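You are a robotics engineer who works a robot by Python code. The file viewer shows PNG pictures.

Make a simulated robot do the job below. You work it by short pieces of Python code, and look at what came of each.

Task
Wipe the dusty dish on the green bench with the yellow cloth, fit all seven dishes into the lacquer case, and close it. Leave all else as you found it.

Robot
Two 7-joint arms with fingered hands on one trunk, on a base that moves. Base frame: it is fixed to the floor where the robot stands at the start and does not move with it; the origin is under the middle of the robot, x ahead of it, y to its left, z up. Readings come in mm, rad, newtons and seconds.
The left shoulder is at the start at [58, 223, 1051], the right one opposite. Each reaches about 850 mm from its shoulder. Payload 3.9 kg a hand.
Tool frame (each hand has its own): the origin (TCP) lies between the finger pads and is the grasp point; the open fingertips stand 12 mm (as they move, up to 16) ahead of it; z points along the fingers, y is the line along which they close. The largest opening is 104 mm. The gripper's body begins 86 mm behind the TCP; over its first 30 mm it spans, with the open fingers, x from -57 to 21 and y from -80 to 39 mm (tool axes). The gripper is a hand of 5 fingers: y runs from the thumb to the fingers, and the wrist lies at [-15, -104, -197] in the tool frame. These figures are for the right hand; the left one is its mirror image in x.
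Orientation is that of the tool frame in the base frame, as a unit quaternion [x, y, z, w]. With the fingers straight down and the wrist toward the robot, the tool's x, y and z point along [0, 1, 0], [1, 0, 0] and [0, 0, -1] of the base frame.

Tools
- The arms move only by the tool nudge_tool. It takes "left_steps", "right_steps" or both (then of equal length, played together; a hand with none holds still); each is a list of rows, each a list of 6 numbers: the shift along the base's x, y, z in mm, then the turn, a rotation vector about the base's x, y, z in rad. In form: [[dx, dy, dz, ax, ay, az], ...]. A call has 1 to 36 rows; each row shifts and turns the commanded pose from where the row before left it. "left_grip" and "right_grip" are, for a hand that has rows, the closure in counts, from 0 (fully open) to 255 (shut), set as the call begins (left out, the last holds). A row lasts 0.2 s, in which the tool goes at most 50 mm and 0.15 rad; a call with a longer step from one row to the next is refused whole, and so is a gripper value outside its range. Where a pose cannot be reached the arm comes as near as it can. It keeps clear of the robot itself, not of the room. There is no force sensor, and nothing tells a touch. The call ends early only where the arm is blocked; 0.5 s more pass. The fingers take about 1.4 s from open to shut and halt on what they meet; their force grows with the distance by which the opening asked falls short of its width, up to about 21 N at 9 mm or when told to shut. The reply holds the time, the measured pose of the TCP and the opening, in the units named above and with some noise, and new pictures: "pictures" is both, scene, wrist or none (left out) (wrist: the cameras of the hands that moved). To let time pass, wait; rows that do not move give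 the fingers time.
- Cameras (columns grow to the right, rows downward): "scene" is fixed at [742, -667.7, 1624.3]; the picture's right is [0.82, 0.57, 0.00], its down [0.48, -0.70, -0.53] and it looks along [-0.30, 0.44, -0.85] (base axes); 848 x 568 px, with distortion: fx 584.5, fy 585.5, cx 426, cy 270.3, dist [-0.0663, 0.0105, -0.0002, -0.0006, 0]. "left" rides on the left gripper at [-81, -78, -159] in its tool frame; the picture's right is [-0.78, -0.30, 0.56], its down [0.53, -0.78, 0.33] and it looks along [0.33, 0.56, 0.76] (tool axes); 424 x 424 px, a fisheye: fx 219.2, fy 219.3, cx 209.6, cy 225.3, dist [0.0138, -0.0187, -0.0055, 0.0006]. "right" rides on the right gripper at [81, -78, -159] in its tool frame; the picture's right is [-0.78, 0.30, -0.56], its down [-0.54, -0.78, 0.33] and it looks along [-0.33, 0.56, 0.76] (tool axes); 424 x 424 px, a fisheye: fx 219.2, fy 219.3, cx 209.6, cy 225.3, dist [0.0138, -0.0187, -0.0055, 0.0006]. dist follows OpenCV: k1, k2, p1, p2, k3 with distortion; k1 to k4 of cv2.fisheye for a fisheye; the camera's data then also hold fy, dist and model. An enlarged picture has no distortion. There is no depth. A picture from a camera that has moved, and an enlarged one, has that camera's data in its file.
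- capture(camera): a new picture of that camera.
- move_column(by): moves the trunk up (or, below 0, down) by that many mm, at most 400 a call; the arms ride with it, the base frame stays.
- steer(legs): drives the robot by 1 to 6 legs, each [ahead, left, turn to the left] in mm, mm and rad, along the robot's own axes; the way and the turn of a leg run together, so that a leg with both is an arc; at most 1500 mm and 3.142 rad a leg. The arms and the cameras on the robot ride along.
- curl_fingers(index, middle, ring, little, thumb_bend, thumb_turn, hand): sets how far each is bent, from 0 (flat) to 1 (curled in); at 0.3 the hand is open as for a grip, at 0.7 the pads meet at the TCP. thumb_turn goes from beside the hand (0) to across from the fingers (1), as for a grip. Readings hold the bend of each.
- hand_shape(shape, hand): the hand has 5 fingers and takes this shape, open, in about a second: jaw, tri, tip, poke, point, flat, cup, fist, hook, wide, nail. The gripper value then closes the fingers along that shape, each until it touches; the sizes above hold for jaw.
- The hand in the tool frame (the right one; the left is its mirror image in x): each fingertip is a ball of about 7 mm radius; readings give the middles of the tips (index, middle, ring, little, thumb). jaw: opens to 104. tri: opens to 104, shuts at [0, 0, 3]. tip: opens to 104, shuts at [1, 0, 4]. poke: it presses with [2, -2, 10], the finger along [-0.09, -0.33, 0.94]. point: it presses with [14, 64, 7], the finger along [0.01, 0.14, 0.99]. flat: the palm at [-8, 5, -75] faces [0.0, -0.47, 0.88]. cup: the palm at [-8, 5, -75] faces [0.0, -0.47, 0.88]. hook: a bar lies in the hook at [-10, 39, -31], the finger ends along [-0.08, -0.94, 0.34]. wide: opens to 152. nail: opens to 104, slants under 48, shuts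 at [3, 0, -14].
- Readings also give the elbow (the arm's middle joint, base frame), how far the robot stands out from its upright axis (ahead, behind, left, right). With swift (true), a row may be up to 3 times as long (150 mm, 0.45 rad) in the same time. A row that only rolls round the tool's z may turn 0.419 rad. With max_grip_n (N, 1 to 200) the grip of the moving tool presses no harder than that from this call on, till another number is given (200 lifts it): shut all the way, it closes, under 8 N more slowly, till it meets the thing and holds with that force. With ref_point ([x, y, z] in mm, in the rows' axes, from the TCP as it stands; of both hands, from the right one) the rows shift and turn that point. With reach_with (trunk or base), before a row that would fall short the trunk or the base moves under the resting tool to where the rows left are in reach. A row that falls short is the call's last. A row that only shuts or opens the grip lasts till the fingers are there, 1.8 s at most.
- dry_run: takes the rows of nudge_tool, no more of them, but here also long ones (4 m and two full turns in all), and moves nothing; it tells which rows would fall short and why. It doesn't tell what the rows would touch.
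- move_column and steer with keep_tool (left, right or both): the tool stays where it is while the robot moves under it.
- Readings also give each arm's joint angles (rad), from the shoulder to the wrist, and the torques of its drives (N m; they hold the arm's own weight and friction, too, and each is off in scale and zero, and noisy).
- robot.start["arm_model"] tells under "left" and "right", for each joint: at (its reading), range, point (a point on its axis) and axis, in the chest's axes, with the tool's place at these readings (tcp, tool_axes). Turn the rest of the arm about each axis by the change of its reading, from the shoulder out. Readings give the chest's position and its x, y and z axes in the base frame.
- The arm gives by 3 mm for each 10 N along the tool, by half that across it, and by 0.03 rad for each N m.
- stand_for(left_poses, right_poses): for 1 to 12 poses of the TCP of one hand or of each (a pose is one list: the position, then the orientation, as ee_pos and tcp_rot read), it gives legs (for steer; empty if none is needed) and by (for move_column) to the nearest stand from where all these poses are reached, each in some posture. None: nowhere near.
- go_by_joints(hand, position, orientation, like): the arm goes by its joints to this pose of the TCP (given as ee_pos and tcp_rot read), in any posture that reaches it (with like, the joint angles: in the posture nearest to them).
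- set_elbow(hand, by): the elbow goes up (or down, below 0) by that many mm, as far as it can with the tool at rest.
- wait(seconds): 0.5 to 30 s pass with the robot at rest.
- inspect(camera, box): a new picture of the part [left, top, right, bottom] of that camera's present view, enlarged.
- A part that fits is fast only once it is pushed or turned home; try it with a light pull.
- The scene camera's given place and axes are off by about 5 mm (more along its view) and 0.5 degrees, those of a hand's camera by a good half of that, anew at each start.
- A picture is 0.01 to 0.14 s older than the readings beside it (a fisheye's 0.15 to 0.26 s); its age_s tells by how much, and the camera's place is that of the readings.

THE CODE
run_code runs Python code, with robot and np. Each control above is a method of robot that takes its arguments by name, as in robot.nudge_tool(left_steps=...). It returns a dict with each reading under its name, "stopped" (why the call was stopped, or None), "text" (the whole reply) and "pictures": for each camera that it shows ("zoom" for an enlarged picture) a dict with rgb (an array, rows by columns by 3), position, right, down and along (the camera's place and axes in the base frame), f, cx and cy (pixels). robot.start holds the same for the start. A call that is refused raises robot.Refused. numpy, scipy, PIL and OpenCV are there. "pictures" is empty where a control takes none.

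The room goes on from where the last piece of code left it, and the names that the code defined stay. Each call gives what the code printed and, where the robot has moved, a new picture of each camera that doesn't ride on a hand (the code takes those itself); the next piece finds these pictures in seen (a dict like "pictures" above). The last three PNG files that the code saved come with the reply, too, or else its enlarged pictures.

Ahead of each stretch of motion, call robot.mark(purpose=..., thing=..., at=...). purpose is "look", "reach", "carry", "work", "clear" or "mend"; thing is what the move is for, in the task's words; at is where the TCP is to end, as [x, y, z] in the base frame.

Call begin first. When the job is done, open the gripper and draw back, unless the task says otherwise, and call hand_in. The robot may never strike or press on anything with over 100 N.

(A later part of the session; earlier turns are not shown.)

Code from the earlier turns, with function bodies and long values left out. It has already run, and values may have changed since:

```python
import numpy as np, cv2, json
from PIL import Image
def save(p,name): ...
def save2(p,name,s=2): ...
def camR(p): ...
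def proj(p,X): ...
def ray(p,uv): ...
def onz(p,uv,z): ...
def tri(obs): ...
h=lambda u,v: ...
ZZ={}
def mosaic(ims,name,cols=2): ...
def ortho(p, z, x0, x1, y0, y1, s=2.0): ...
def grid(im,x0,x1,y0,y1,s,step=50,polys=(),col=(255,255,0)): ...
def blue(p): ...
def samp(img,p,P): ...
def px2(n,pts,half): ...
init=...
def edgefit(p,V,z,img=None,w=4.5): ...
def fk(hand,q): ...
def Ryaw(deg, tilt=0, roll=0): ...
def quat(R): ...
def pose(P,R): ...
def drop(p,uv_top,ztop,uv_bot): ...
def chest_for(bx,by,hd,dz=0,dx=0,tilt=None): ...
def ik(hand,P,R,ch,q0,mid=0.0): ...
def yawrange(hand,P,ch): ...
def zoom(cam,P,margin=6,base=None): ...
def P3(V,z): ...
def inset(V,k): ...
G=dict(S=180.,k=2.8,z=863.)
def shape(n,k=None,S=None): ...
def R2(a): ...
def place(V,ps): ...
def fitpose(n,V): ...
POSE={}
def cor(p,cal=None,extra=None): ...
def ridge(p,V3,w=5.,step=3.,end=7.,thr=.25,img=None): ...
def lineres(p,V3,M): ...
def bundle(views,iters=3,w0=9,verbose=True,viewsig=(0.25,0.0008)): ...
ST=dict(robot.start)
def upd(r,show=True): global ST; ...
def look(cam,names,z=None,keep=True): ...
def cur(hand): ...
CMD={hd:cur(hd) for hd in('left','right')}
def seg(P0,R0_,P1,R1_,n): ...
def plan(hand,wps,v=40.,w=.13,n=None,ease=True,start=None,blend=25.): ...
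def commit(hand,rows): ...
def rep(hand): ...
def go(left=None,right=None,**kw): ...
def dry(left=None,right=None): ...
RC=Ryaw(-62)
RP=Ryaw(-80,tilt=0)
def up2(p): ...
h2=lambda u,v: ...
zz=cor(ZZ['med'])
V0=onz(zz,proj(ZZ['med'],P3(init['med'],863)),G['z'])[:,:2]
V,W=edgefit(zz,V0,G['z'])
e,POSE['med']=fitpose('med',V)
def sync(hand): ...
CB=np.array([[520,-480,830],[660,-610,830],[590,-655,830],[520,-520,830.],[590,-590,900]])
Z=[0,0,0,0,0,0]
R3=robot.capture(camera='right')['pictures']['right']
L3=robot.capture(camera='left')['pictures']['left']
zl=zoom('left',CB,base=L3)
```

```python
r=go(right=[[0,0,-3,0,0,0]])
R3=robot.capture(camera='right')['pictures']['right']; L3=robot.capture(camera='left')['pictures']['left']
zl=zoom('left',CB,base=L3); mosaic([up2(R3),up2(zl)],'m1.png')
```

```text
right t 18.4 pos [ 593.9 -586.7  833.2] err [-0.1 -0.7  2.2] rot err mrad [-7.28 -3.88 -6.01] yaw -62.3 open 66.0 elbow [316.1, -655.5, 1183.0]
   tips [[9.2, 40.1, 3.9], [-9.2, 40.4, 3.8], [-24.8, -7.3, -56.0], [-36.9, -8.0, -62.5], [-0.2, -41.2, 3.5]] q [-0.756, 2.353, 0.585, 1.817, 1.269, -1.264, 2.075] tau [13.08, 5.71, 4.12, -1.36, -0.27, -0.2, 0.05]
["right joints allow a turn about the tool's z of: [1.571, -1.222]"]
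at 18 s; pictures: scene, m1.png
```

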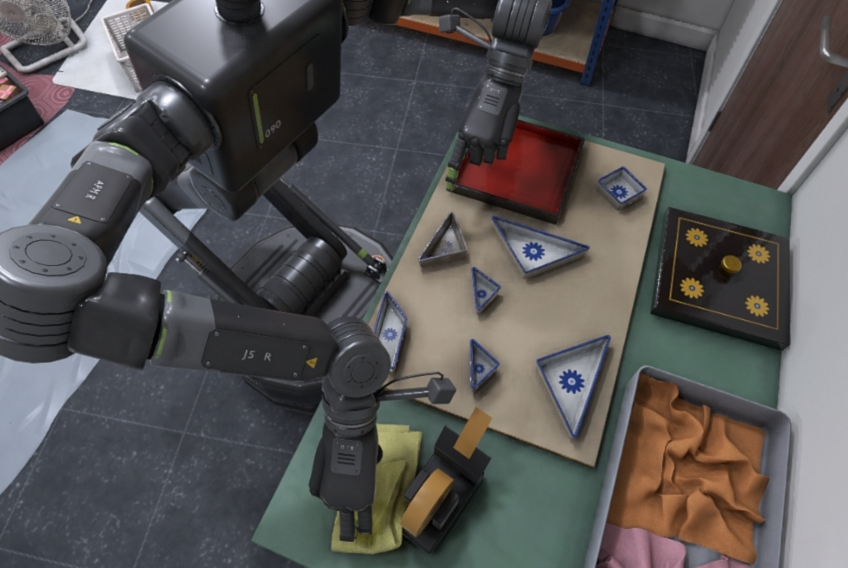

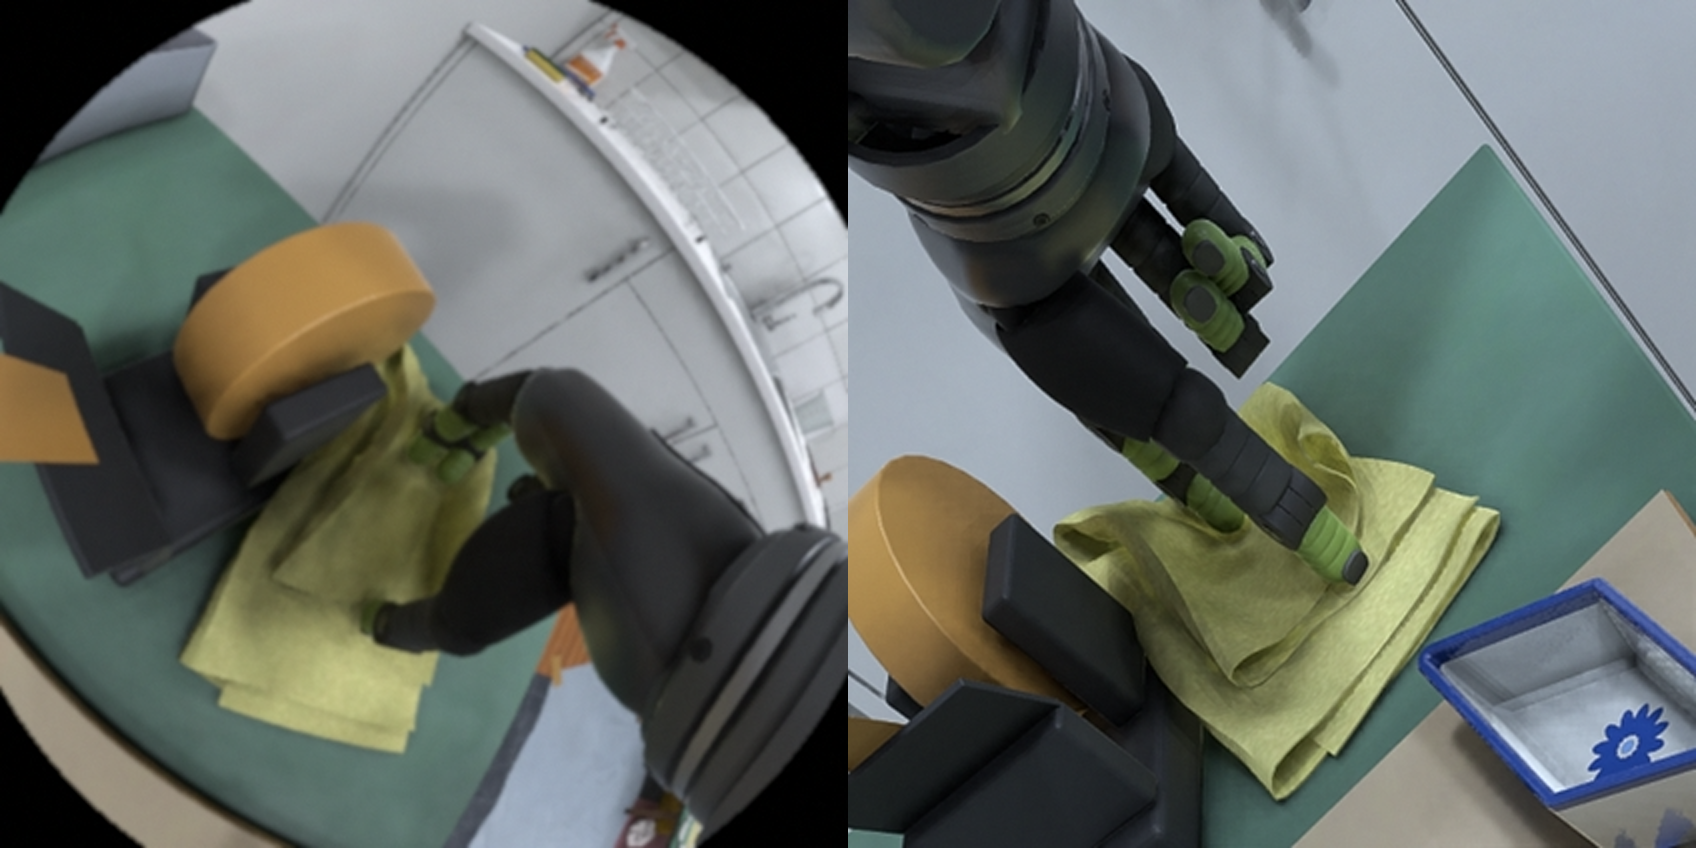

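```python
r=go(right=[Z],right_grip=255,max_grip_n=7)
R3=robot.capture(camera='right')['pictures']['right']; L3=robot.capture(camera='left')['pictures']['left']
zl=zoom('left',CB,base=L3); mosaic([up2(R3),up2(zl)],'m1.png')
```

```text
right t 19.2 pos [ 593.9 -586.9  833.3] err [-0.1 -0.9  2.3] rot err mrad [-5.34 -3.39 -6.01] yaw -62.3 open 52.1 elbow [316.1, -655.5, 1183.0]
   tips [[9.1, 31.7, 3.8], [-9.0, 32.1, 3.8], [-24.8, -7.3, -56.0], [-36.9, -8.0, -62.5], [-0.3, -34.1, 3.1]] q [-0.756, 2.353, 0.585, 1.817, 1.267, -1.264, 2.075] tau [12.88, 5.5, 4.46, -1.2, -0.21, -0.06, 0.03]
["right joints allow a turn about the tool's z of: [1.571, -1.222]"]
at 21 s; pictures: scene, m1.png
```

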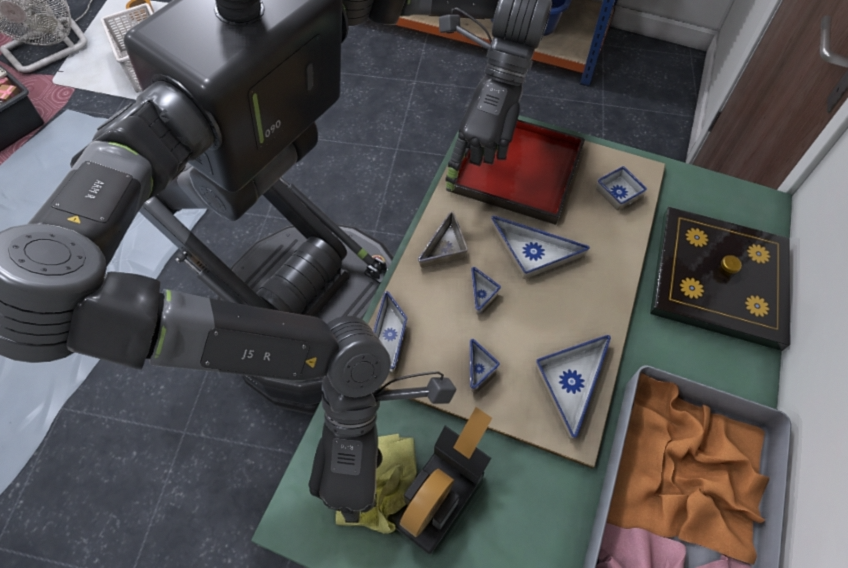

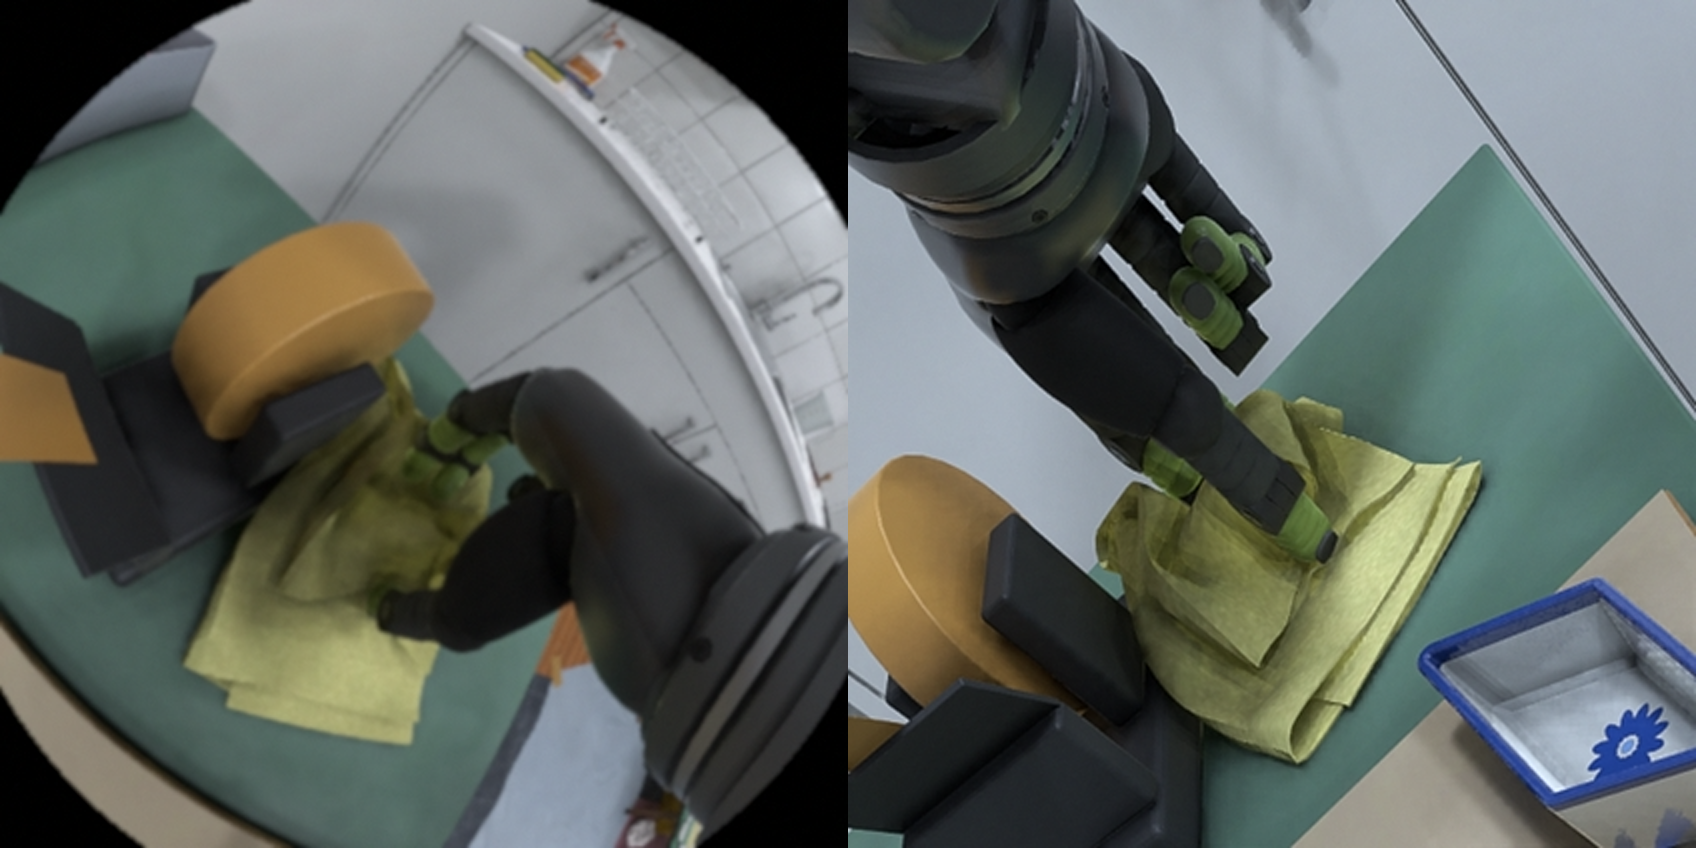

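```python
r=go(right=[Z],right_grip=255,max_grip_n=200)
R3=robot.capture(camera='right')['pictures']['right']; L3=robot.capture(camera='left')['pictures']['left']
zl=zoom('left',CB,base=L3); mosaic([up2(R3),up2(zl)],'m1.png')
```

```text
right t 22.7 pos [ 595.7 -584.9  835.5] err [1.7 1.1 4.5] rot err mrad [-1.46 -2.42 -4.07] yaw -62.2 open 0.0 elbow [318.1, -653.1, 1179.8]
   tips [[9.7, 4.1, 4.9], [-8.7, 4.3, 3.9], [-25.3, -5.2, -65.2], [-37.1, -6.6, -69.8], [-0.6, -11.5, 3.5]] q [-0.754, 2.353, 0.586, 1.813, 1.274, -1.264, 2.07] tau [11.74, 5.53, 3.36, -1.36, -0.18, -0.38, -0.02]
["right joints allow a turn about the tool's z of: [1.571, -1.222]"]
at 23 s; pictures: scene, m1.png
```

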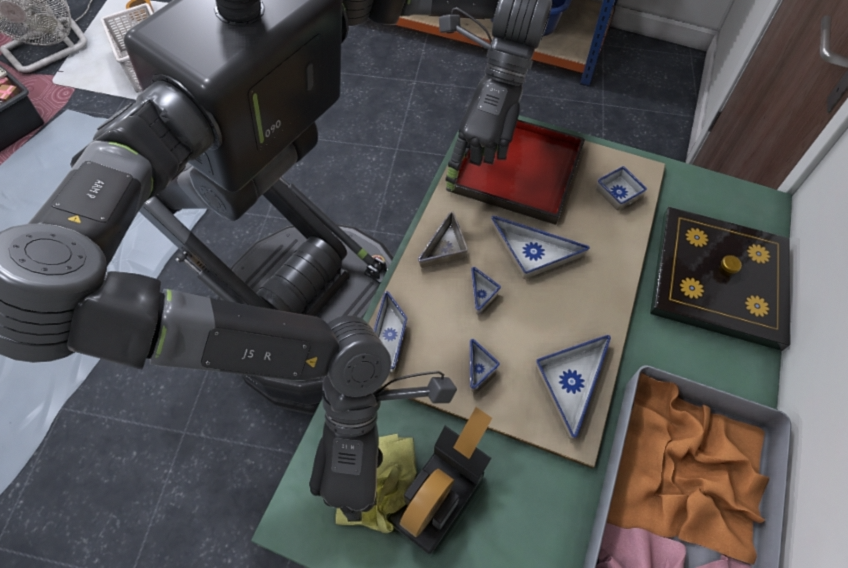

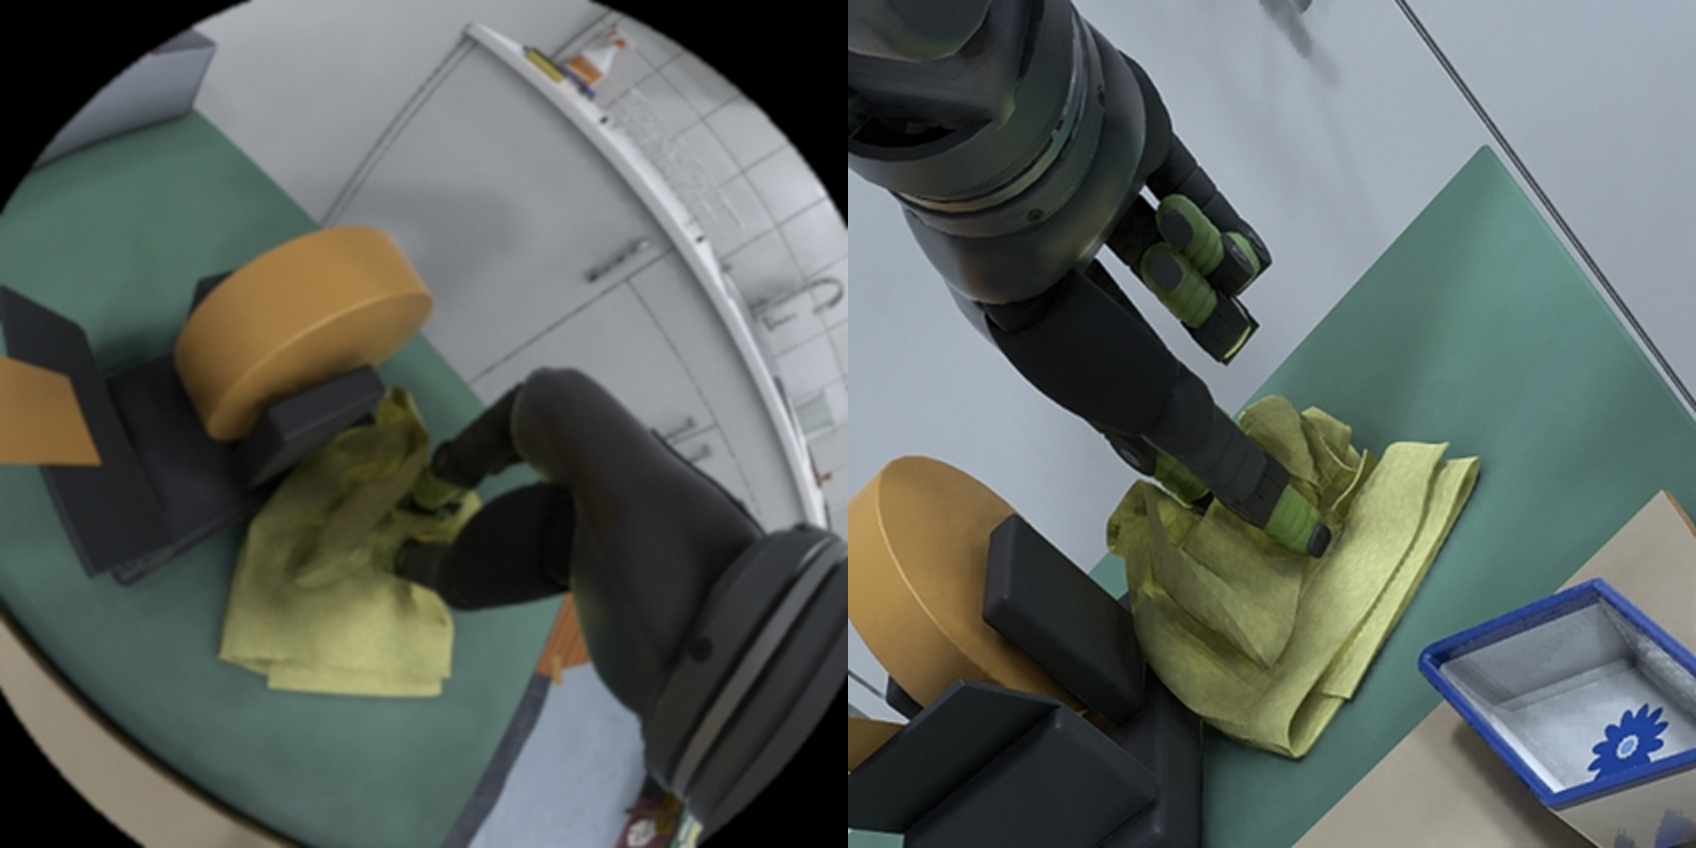

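```python
robot.mark(purpose='carry',thing='yellow cloth',at=[470,-225,900])
Vm=place(shape('med',1.0),POSE['med']); print(Vm)
Aa=Vm[0]; bis=((Vm[1]-Aa)/np.linalg.norm(Vm[1]-Aa)+(Vm[2]-Aa)/np.linalg.norm(Vm[2]-Aa)); bis/=np.linalg.norm(bis)
AT=np.r_[Aa+19*bis,862.]; print(AT)
TIPL=np.array(ST['left_fingertips'][0])
CMD['left']=(cur('left')[0],RP)
rr=plan('right',[([588,-586,880],RC),([555,-560,955],RC)],n=8)
rl=plan('left',[(AT+[0,0,12]-RP@TIPL,RP)],n=8)
r=go(rl,rr)
R3=robot.capture(camera='right')['pictures']['right']; L3,o=look('left',['sq','par','s1','s2'])
Pc=cur('right')[0]; CB=np.array([Pc+[70,70,40],Pc+[-70,-70,40],Pc+[70,-70,-130],Pc+[-70,70,-130]])
zl=zoom('left',CB,base=L3); zm=zoom('left',P3(Vm,857),margin=10,base=L3); zs=zoom('scene',P3(Vm,857),margin=20)
mosaic([up2(R3),up2(zl),up2(zm),zs['rgb']],'m1.png')
```

```text
[[ 443.84 -148.3 ]
 [ 453.91 -270.37]
 [ 509.91 -204.3 ]]
[ 452.53 -165.2   862.  ]
left t 24.8 pos [ 456.7 -100.   872.9] err [ 1.18  0.39 -1.1 ] rot err mrad [-3.98 -0.35  3.71] yaw -79.8 open 0.0 elbow [321.6, 255.1, 955.6]
   tips [[-14.2, 63.3, 0.0], [10.0, -7.4, -57.7], [24.6, -10.6, -61.5], [36.2, -9.5, -66.0], [-17.9, 31.4, -27.0]] q [1.25, 0.867, -0.913, 2.159, 1.595, -1.326, -0.216] tau [13.35, 2.27, 3.45, 1.55, 0.16, 0.54, 0.08]
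right t 24.8 pos [ 556.6 -560.7  956.8] err [ 1.6 -0.7  1.8] rot err mrad [-4.37  0.97 -6.01] yaw -62.3 open 0.0 elbow [266.2, -660.2, 1230.5]
   tips [[9.7, 4.1, 4.9], [-8.7, 4.3, 3.9], [-25.0, -4.9, -65.8], [-37.1, -6.6, -69.8], [-0.3, -10.9, 4.5]] q [-0.461, 2.32, 0.661, 1.932, 1.47, -1.492, 1.951] tau [11.98, 7.67, 5.47, -2.88, -0.64, -0.29, 0.01]
["left joints allow a turn about the tool's z of: [3.142, -3.491]", "right joints allow a turn about the tool's z of: [1.396, -4.014]"]
at 25 s; pictures: scene, m1.png
```

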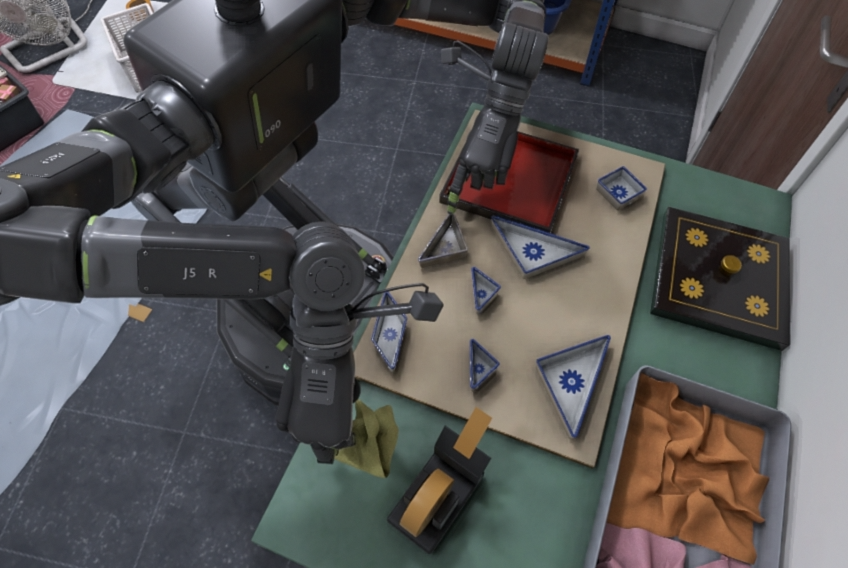

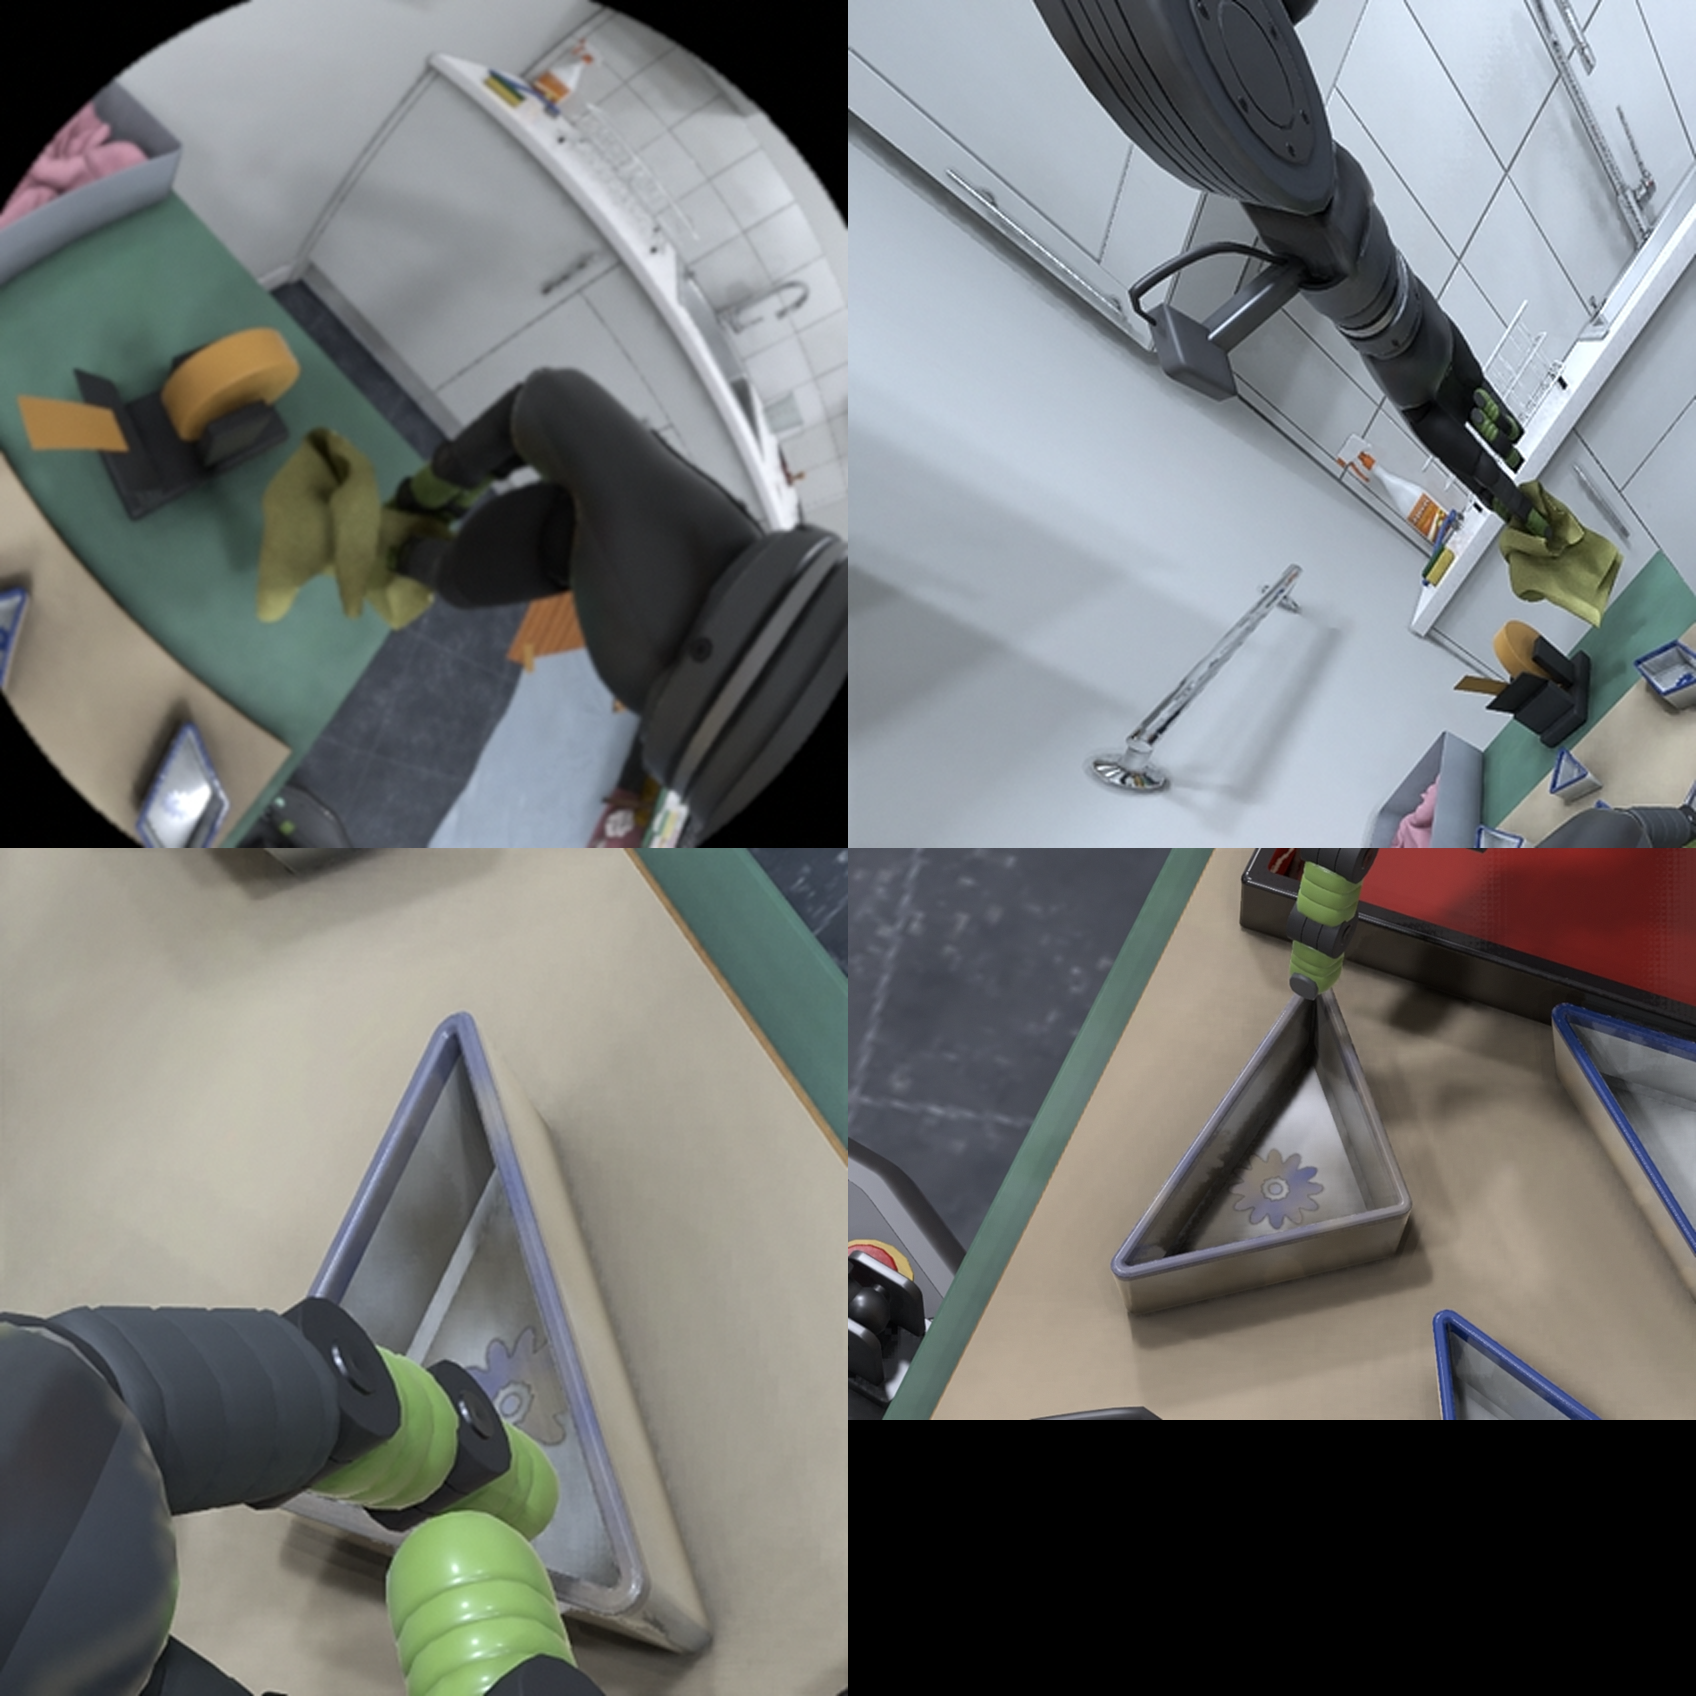

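```python
za=robot.inspect(camera='scene',box=[400,0,640,260])['pictures']['zoom']; save(za,'c1.png')
zb=zoom('scene',np.array([[350,120,857],[600,120,857],[600,-140,857],[390,-140,857.]]),margin=2)
B=(330,630,-160,140)
Image.fromarray(grid(ortho(cor(zb),857,*B,s=3),*B,3,step=20)).save('c2.png')
save2(L3,'c3.png')
print(ST['text'])
```

```text
time_s: 24.8
left_ee_pos: [456.7, -100.0, 872.9]
left_tcp_rot: [0.996, 0.089, 0.0, 0.002]
left_grip_width: 0.0
left_shape: point
left_bend: [0.29, 1.0, 1.0, 1.0, 0.99, 0.87]
left_fingertips: [[-14.2, 63.3, 0.0], [10.0, -7.4, -57.7], [24.6, -10.6, -61.5], [36.2, -9.5, -66.0], [-17.9, 31.4, -27.0]]
left_joint angles: [1.25, 0.867, -0.913, 2.159, 1.595, -1.326, -0.216]
left_joint torques: [13.35, 2.27, 3.45, 1.55, 0.16, 0.54, 0.08]
left_elbow: [321.6, 255.1, 955.6]
right_ee_pos: [556.6, -560.7, 956.8]
right_tcp_rot: [0.971, 0.239, -0.001, 0.002]
right_grip_width: 0.0
right_shape: tri
right_bend: [0.68, 0.7, 1.0, 1.0, 0.7, 1.0]
right_fingertips: [[9.7, 4.1, 4.9], [-8.7, 4.3, 3.9], [-25.0, -4.9, -65.8], [-37.1, -6.6, -69.8], [-0.3, -10.9, 4.5]]
right_joint angles: [-0.461, 2.32, 0.661, 1.932, 1.47, -1.492, 1.951]
right_joint torques: [11.98, 7.67, 5.47, -2.88, -0.64, -0.29, 0.01]
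right_elbow: [266.2, -660.2, 1230.5]
left joints allow a turn about the tool's z of: [3.142, -3.491]
right joints allow a turn about the tool's z of: [1.396, -4.014]
trunk travel left (down, up): [-175.0, 216.0]
robot x, y, heading: [58.4, -207.1, -0.002]
stands out: [535.0, 423.0, 538.0, 536.0]
chest position: [80.0, -206.2, 1057.4]
chest axes: [[0.986, -0.0014, -0.1667], [0.0014, 1.0, 0.0002], [0.1667, -0.0004, 0.986]]
at 25 s; pictures: c1.png, c2.png, c3.png
```

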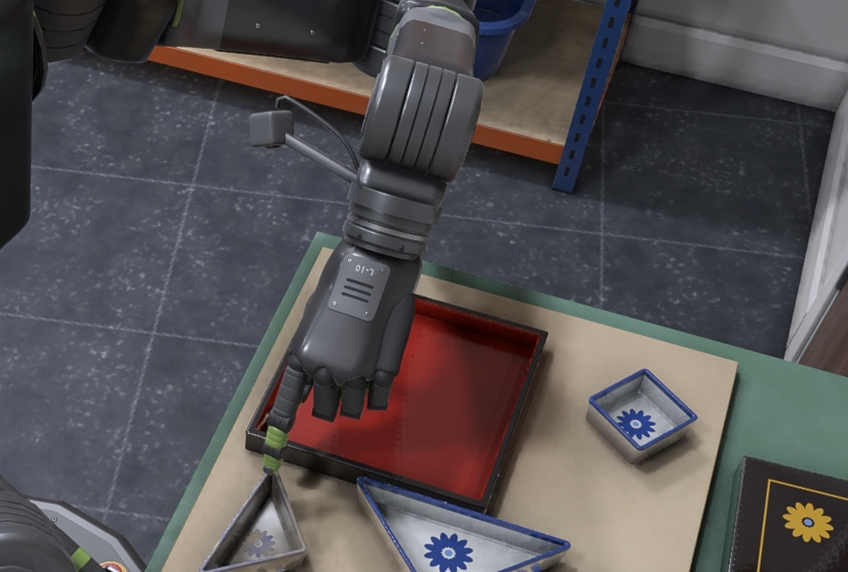

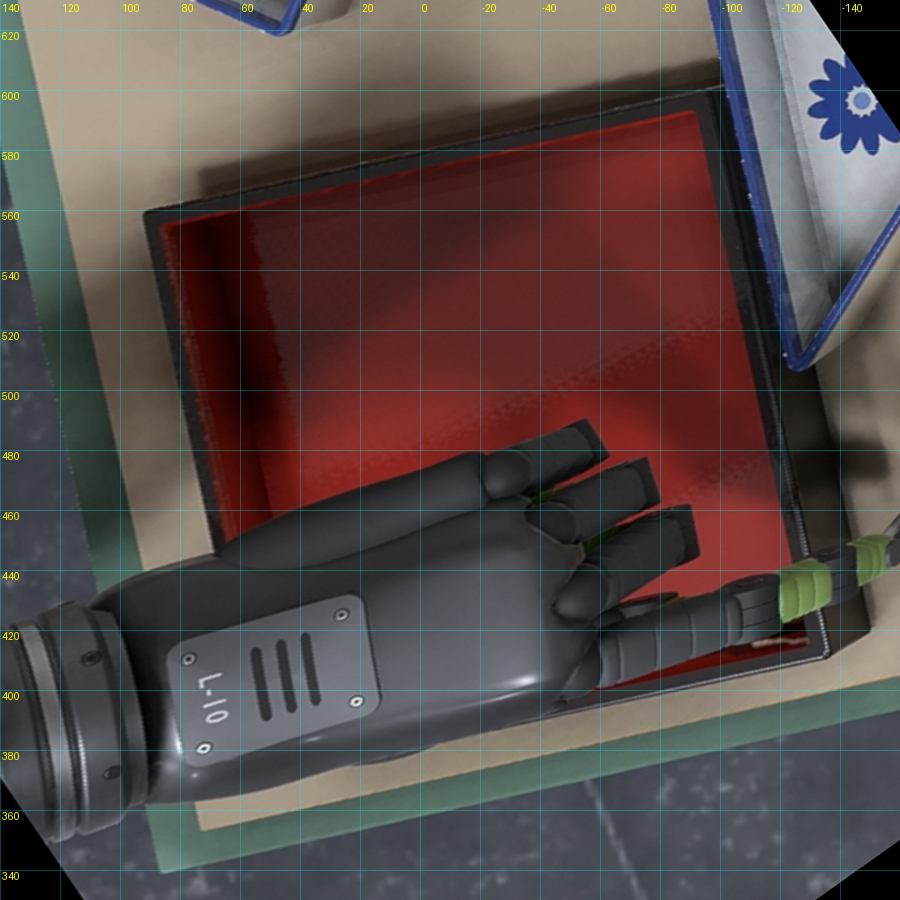

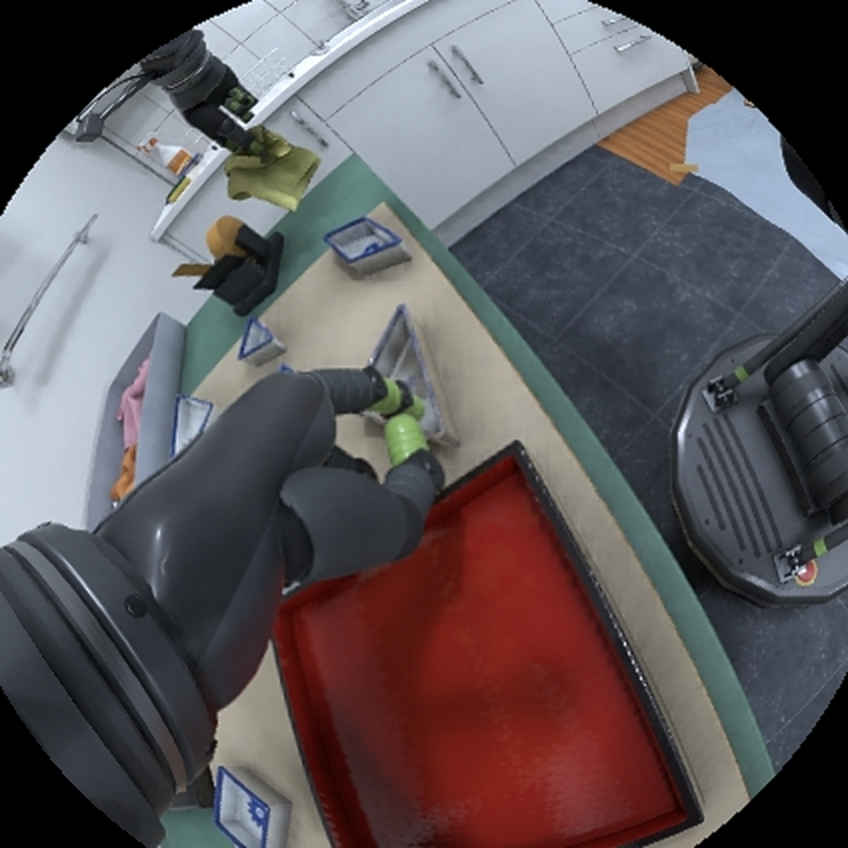

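```python
def tipw(hand,i):
    P,R=cur(hand); return P+R@np.array(ST[hand+'_fingertips'][i])
print(tipw('left',0),proj(cor(zs),tipw('left',0)),proj(cor(zm),tipw('left',0))*2)
zl=robot.inspect(camera='left',box=[95,50,175,130])['pictures']['zoom']; zl['cam']='left'
zs2=robot.inspect(camera='scene',box=[290,390,420,490])['pictures']['zoom']; zs2['cam']='scene'
zr3=robot.inspect(camera='right',box=[115,200,245,330])['pictures']['zoom']; zr3['cam']='right'
mosaic([up2(zl),up2(zr3),zs2['rgb']],'m1.png')
RW=Ryaw(15)
rr=plan('right',[([500,-400,960],Ryaw(-20)),([470,-232,950],RW)],n=13)
rl=plan('left',[(np.r_[AT[:2]-[1,.4],861]-RP@TIPL,RP)],n=13)
dry(rl,rr)
```

```text
[ 453.95 -164.81  873.16] [[469.96 131.31]] [[499.88 628.37]]
right hand would fall short: row 12, 13 (row 12: joint 2 at its end (1 is at the shoulder); short by 10.0 mm and 0.035 rad; another posture of the arm reaches the last pose; with reach_with the robot looks for a place from which the rows are in reach)
left fingertips at the last pose, as now bent (base frame): [[454.0, -165.0, 860.0], [465.0, -92.0, 918.0], [479.0, -86.0, 922.0], [491.0, -84.0, 926.0], [444.0, -134.0, 887.0]]
right fingertips at the last pose, as now bent (base frame): [[473.0, -223.0, 946.0], [478.0, -241.0, 947.0], [472.0, -258.0, 1017.0], [474.0, -270.0, 1021.0], [461.0, -237.0, 947.0]]
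at 25 s; pictures: scene, m1.png
```

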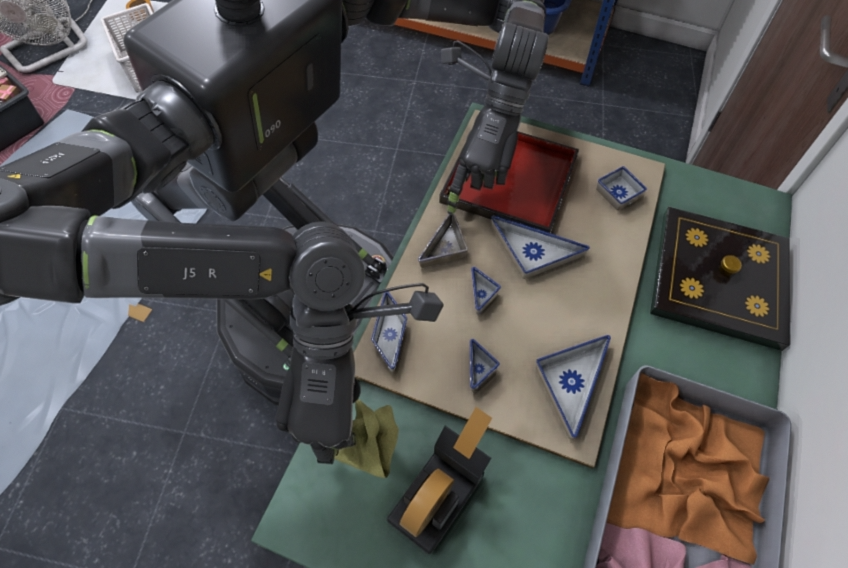

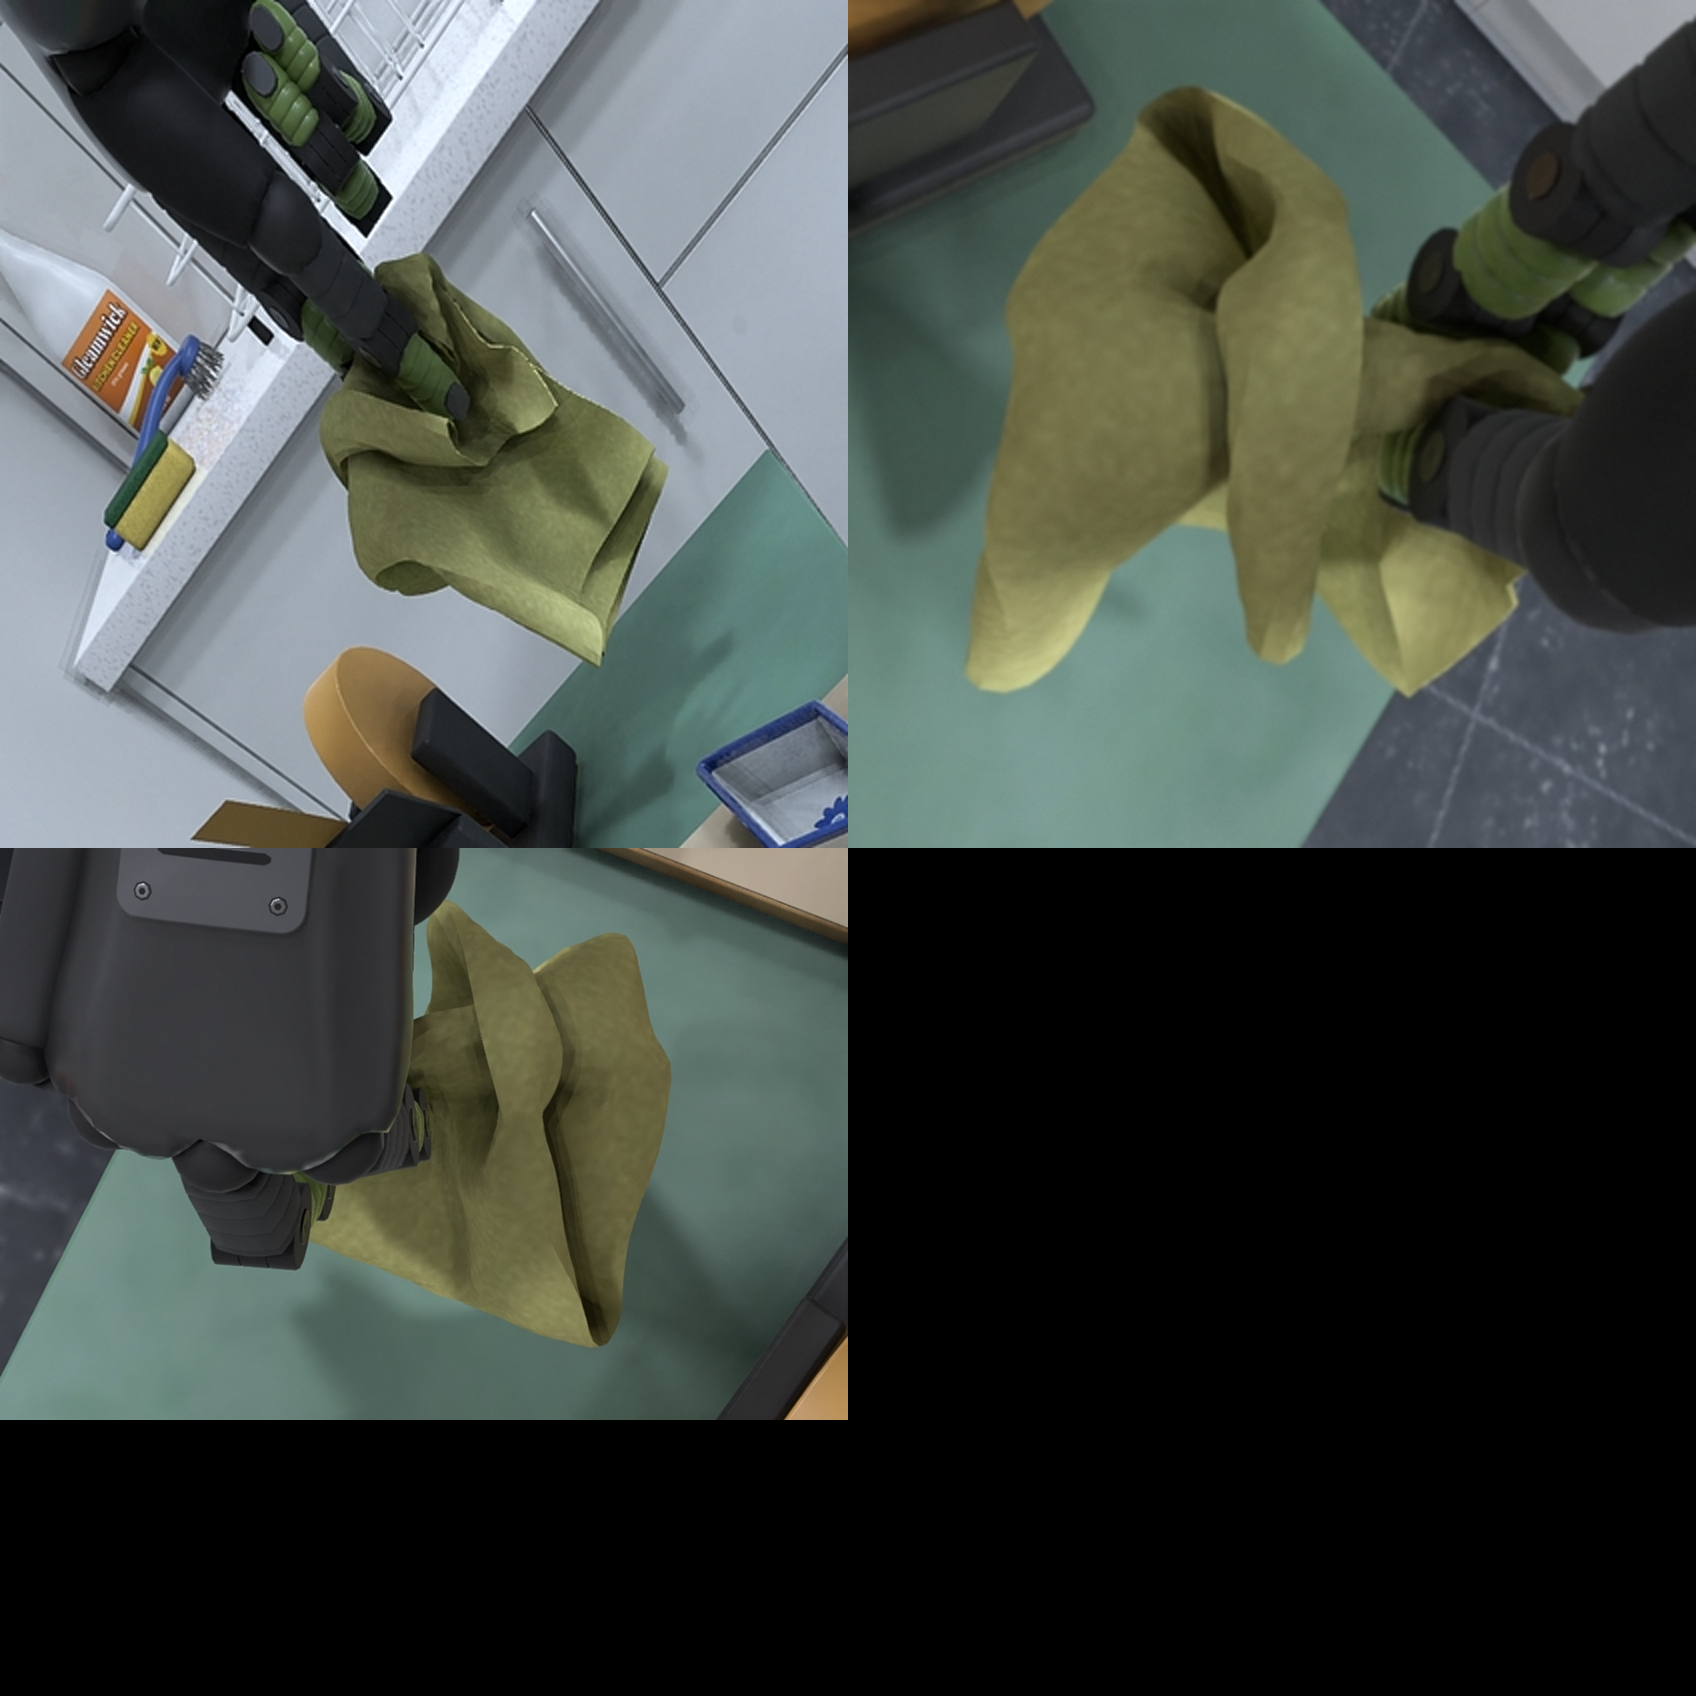

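```python
for a,b in [((602,667),(1408-848,696)),((602,667),(990-848,690)),((395,580),(990-848,690)),((667,465),(1408-848,696)),((667,465),(1515-848,600))]:
    X,e=tri([(cor(zl),h(*a)),(cor(zr3),h(*b))]); P,R=cur('right'); print(X,e,'tool',R.T@(X-P))
for yaw in (0,15,30,45,60):
  for z in (930,):
    RW=Ryaw(yaw)
    rr=plan('right',[([500,-400,950],Ryaw((yaw-62)/2)),([470,-232,z],RW),([470,-222,870],RW)],v=45,w=.14)
    print(yaw,z,len(rr),robot.dry_run(right_steps=rr)['text'].split('\n')[0])
```

```text
[ 536.35 -530.87  889.03] [np.float64(37.5), np.float64(37.5)] tool [ -3.89 -36.05  67.66]
[ 554.55 -500.33  875.68] [np.float64(3.3), np.float64(3.3)] tool [ 26.44 -54.7   80.86]
[ 571.46 -483.76  943.29] [np.float64(9.5), np.float64(9.5)] tool [ 48.91 -61.29  13.16]
[ 504.73 -555.36  889.89] [np.float64(2.7), np.float64(2.7)] tool [-43.27 -29.04  66.94]
[ 506.8  -583.75  886.37] [np.float64(9.4), np.float64(9.4)] tool [-54.6   -2.94  70.58]
0 930 11 right hand would fall short: row 8, 9, 10, 11 (row 8: joint 2 at its end (1 is at the shoulder); short by 28.0 mm and 0.087 rad; another posture of the arm reaches the last pose; with reach_with the robot looks for a place from which the rows are in reach)
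15 930 12 right hand would fall short: row 10, 11, 12 (row 10: joint 2 at its end (1 is at the shoulder); short by 24.0 mm and 0.087 rad; another posture of the arm reaches the last pose; with reach_with the robot looks for a place from which the rows are in reach)
30 930 14 right hand would fall short: row 14 (row 14: joint 1, 2 at its end (1 is at the shoulder); short by 11.0 mm and 0.0 rad; another posture of the arm reaches the last pose; with reach_with the robot looks for a place from which the rows are in reach)
45 930 16 every row is in reach
60 930 18 every row is in reach
at 25 s; pictures: scene
```

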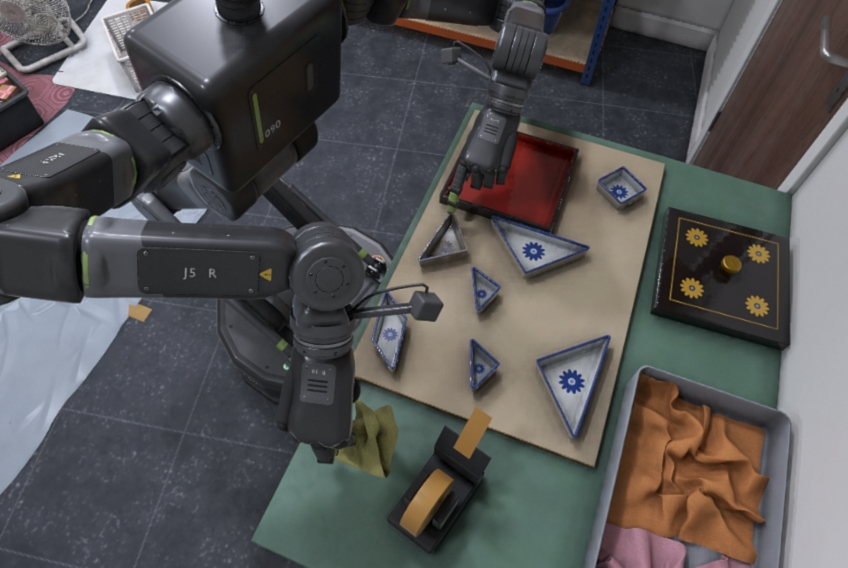

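```python
robot.mark(purpose='carry',thing='yellow cloth',at=[487,-200,948])
RW=Ryaw(50)
rr=plan('right',[([500,-400,960],Ryaw(-5)),([487,-205,950],RW)],n=16)
rl=plan('left',[(np.r_[AT[:2]-[1,.4],862]-RP@TIPL,RP)],n=16)
dry(rl,rr)
rr2=plan('right',[([500,-400,960],Ryaw(-5)),([487,-225,950],RW)],n=16); dry(rl,rr2)
```

```text
every row is in reach
left fingertips at the last pose, as now bent (base frame): [[453.0, -165.0, 861.0], [465.0, -92.0, 919.0], [479.0, -86.0, 923.0], [491.0, -84.0, 927.0], [444.0, -134.0, 888.0]]
right fingertips at the last pose, as now bent (base frame): [[484.0, -197.0, 946.0], [498.0, -208.0, 947.0], [504.0, -226.0, 1017.0], [512.0, -234.0, 1021.0], [482.0, -215.0, 947.0]]
every row is in reach
left fingertips at the last pose, as now bent (base frame): [[453.0, -165.0, 861.0], [465.0, -92.0, 919.0], [479.0, -86.0, 923.0], [491.0, -84.0, 927.0], [444.0, -134.0, 888.0]]
right fingertips at the last pose, as now bent (base frame): [[484.0, -217.0, 946.0], [498.0, -228.0, 947.0], [504.0, -246.0, 1017.0], [512.0, -254.0, 1021.0], [482.0, -235.0, 947.0]]
at 25 s; pictures: scene
```

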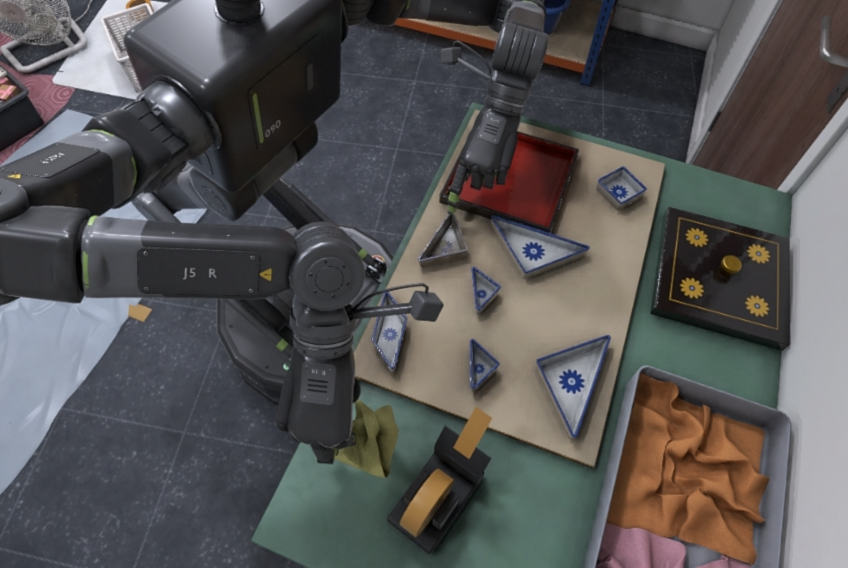

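```python
rr=plan('right',[([500,-400,960],Ryaw(-5)),([490,-212,950],RW)],n=16)
r=go(rl,rr)
DB=np.array([[420,-130,835],[440,-300,835],[540,-200,835],[480,-210,960.]])
def trio(name='m1.png',box=None):
    box=DB if box is None else box
    a=zoom('scene',box,margin=8); b=zoom('left',box,margin=4); c=zoom('right',box,margin=4)
    mosaic([a['rgb'],up2(b),up2(c)],name,3); return a,b,c
a,b,c=trio()
```

```text
left t 29.5 pos [457.  -99.6 862.2] err [2.48 1.19 0.2 ] rot err mrad [-9.96 -0.87  3.71] yaw -79.8 open 95.9 elbow [319.2, 257.3, 948.9]
   tips [[-13.2, 62.8, 0.0], [10.0, -7.4, -57.7], [24.6, -10.6, -61.5], [36.2, -9.5, -66.0], [-17.9, 31.4, -27.0]] q [1.222, 0.874, -0.922, 2.166, 1.571, -1.302, -0.223] tau [12.3, 1.97, 2.72, 1.52, 0.09, 0.34, 0.05]
right t 29.5 pos [ 492.1 -214.7  951.2] err [ 2.1 -2.7  1.2] rot err mrad [ 4.95 -3.93 -4.19] yaw 49.8 open 0.0 elbow [358.4, -593.4, 1203.2]
   tips [[9.7, 4.1, 4.9], [-8.1, 4.1, 4.5], [-25.0, -4.9, -65.8], [-37.1, -6.6, -69.8], [-0.2, -11.2, 4.6]] q [-0.82, 2.557, 1.25, 2.084, 1.592, -0.82, 0.703] tau [14.34, 2.45, 5.8, -2.42, -0.46, 0.56, 0.1]
["left joints allow a turn about the tool's z of: [2.094, -2.618]", "right joints allow a turn about the tool's z of: [0.175, -0.698]"]
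at 30 s; pictures: scene
```

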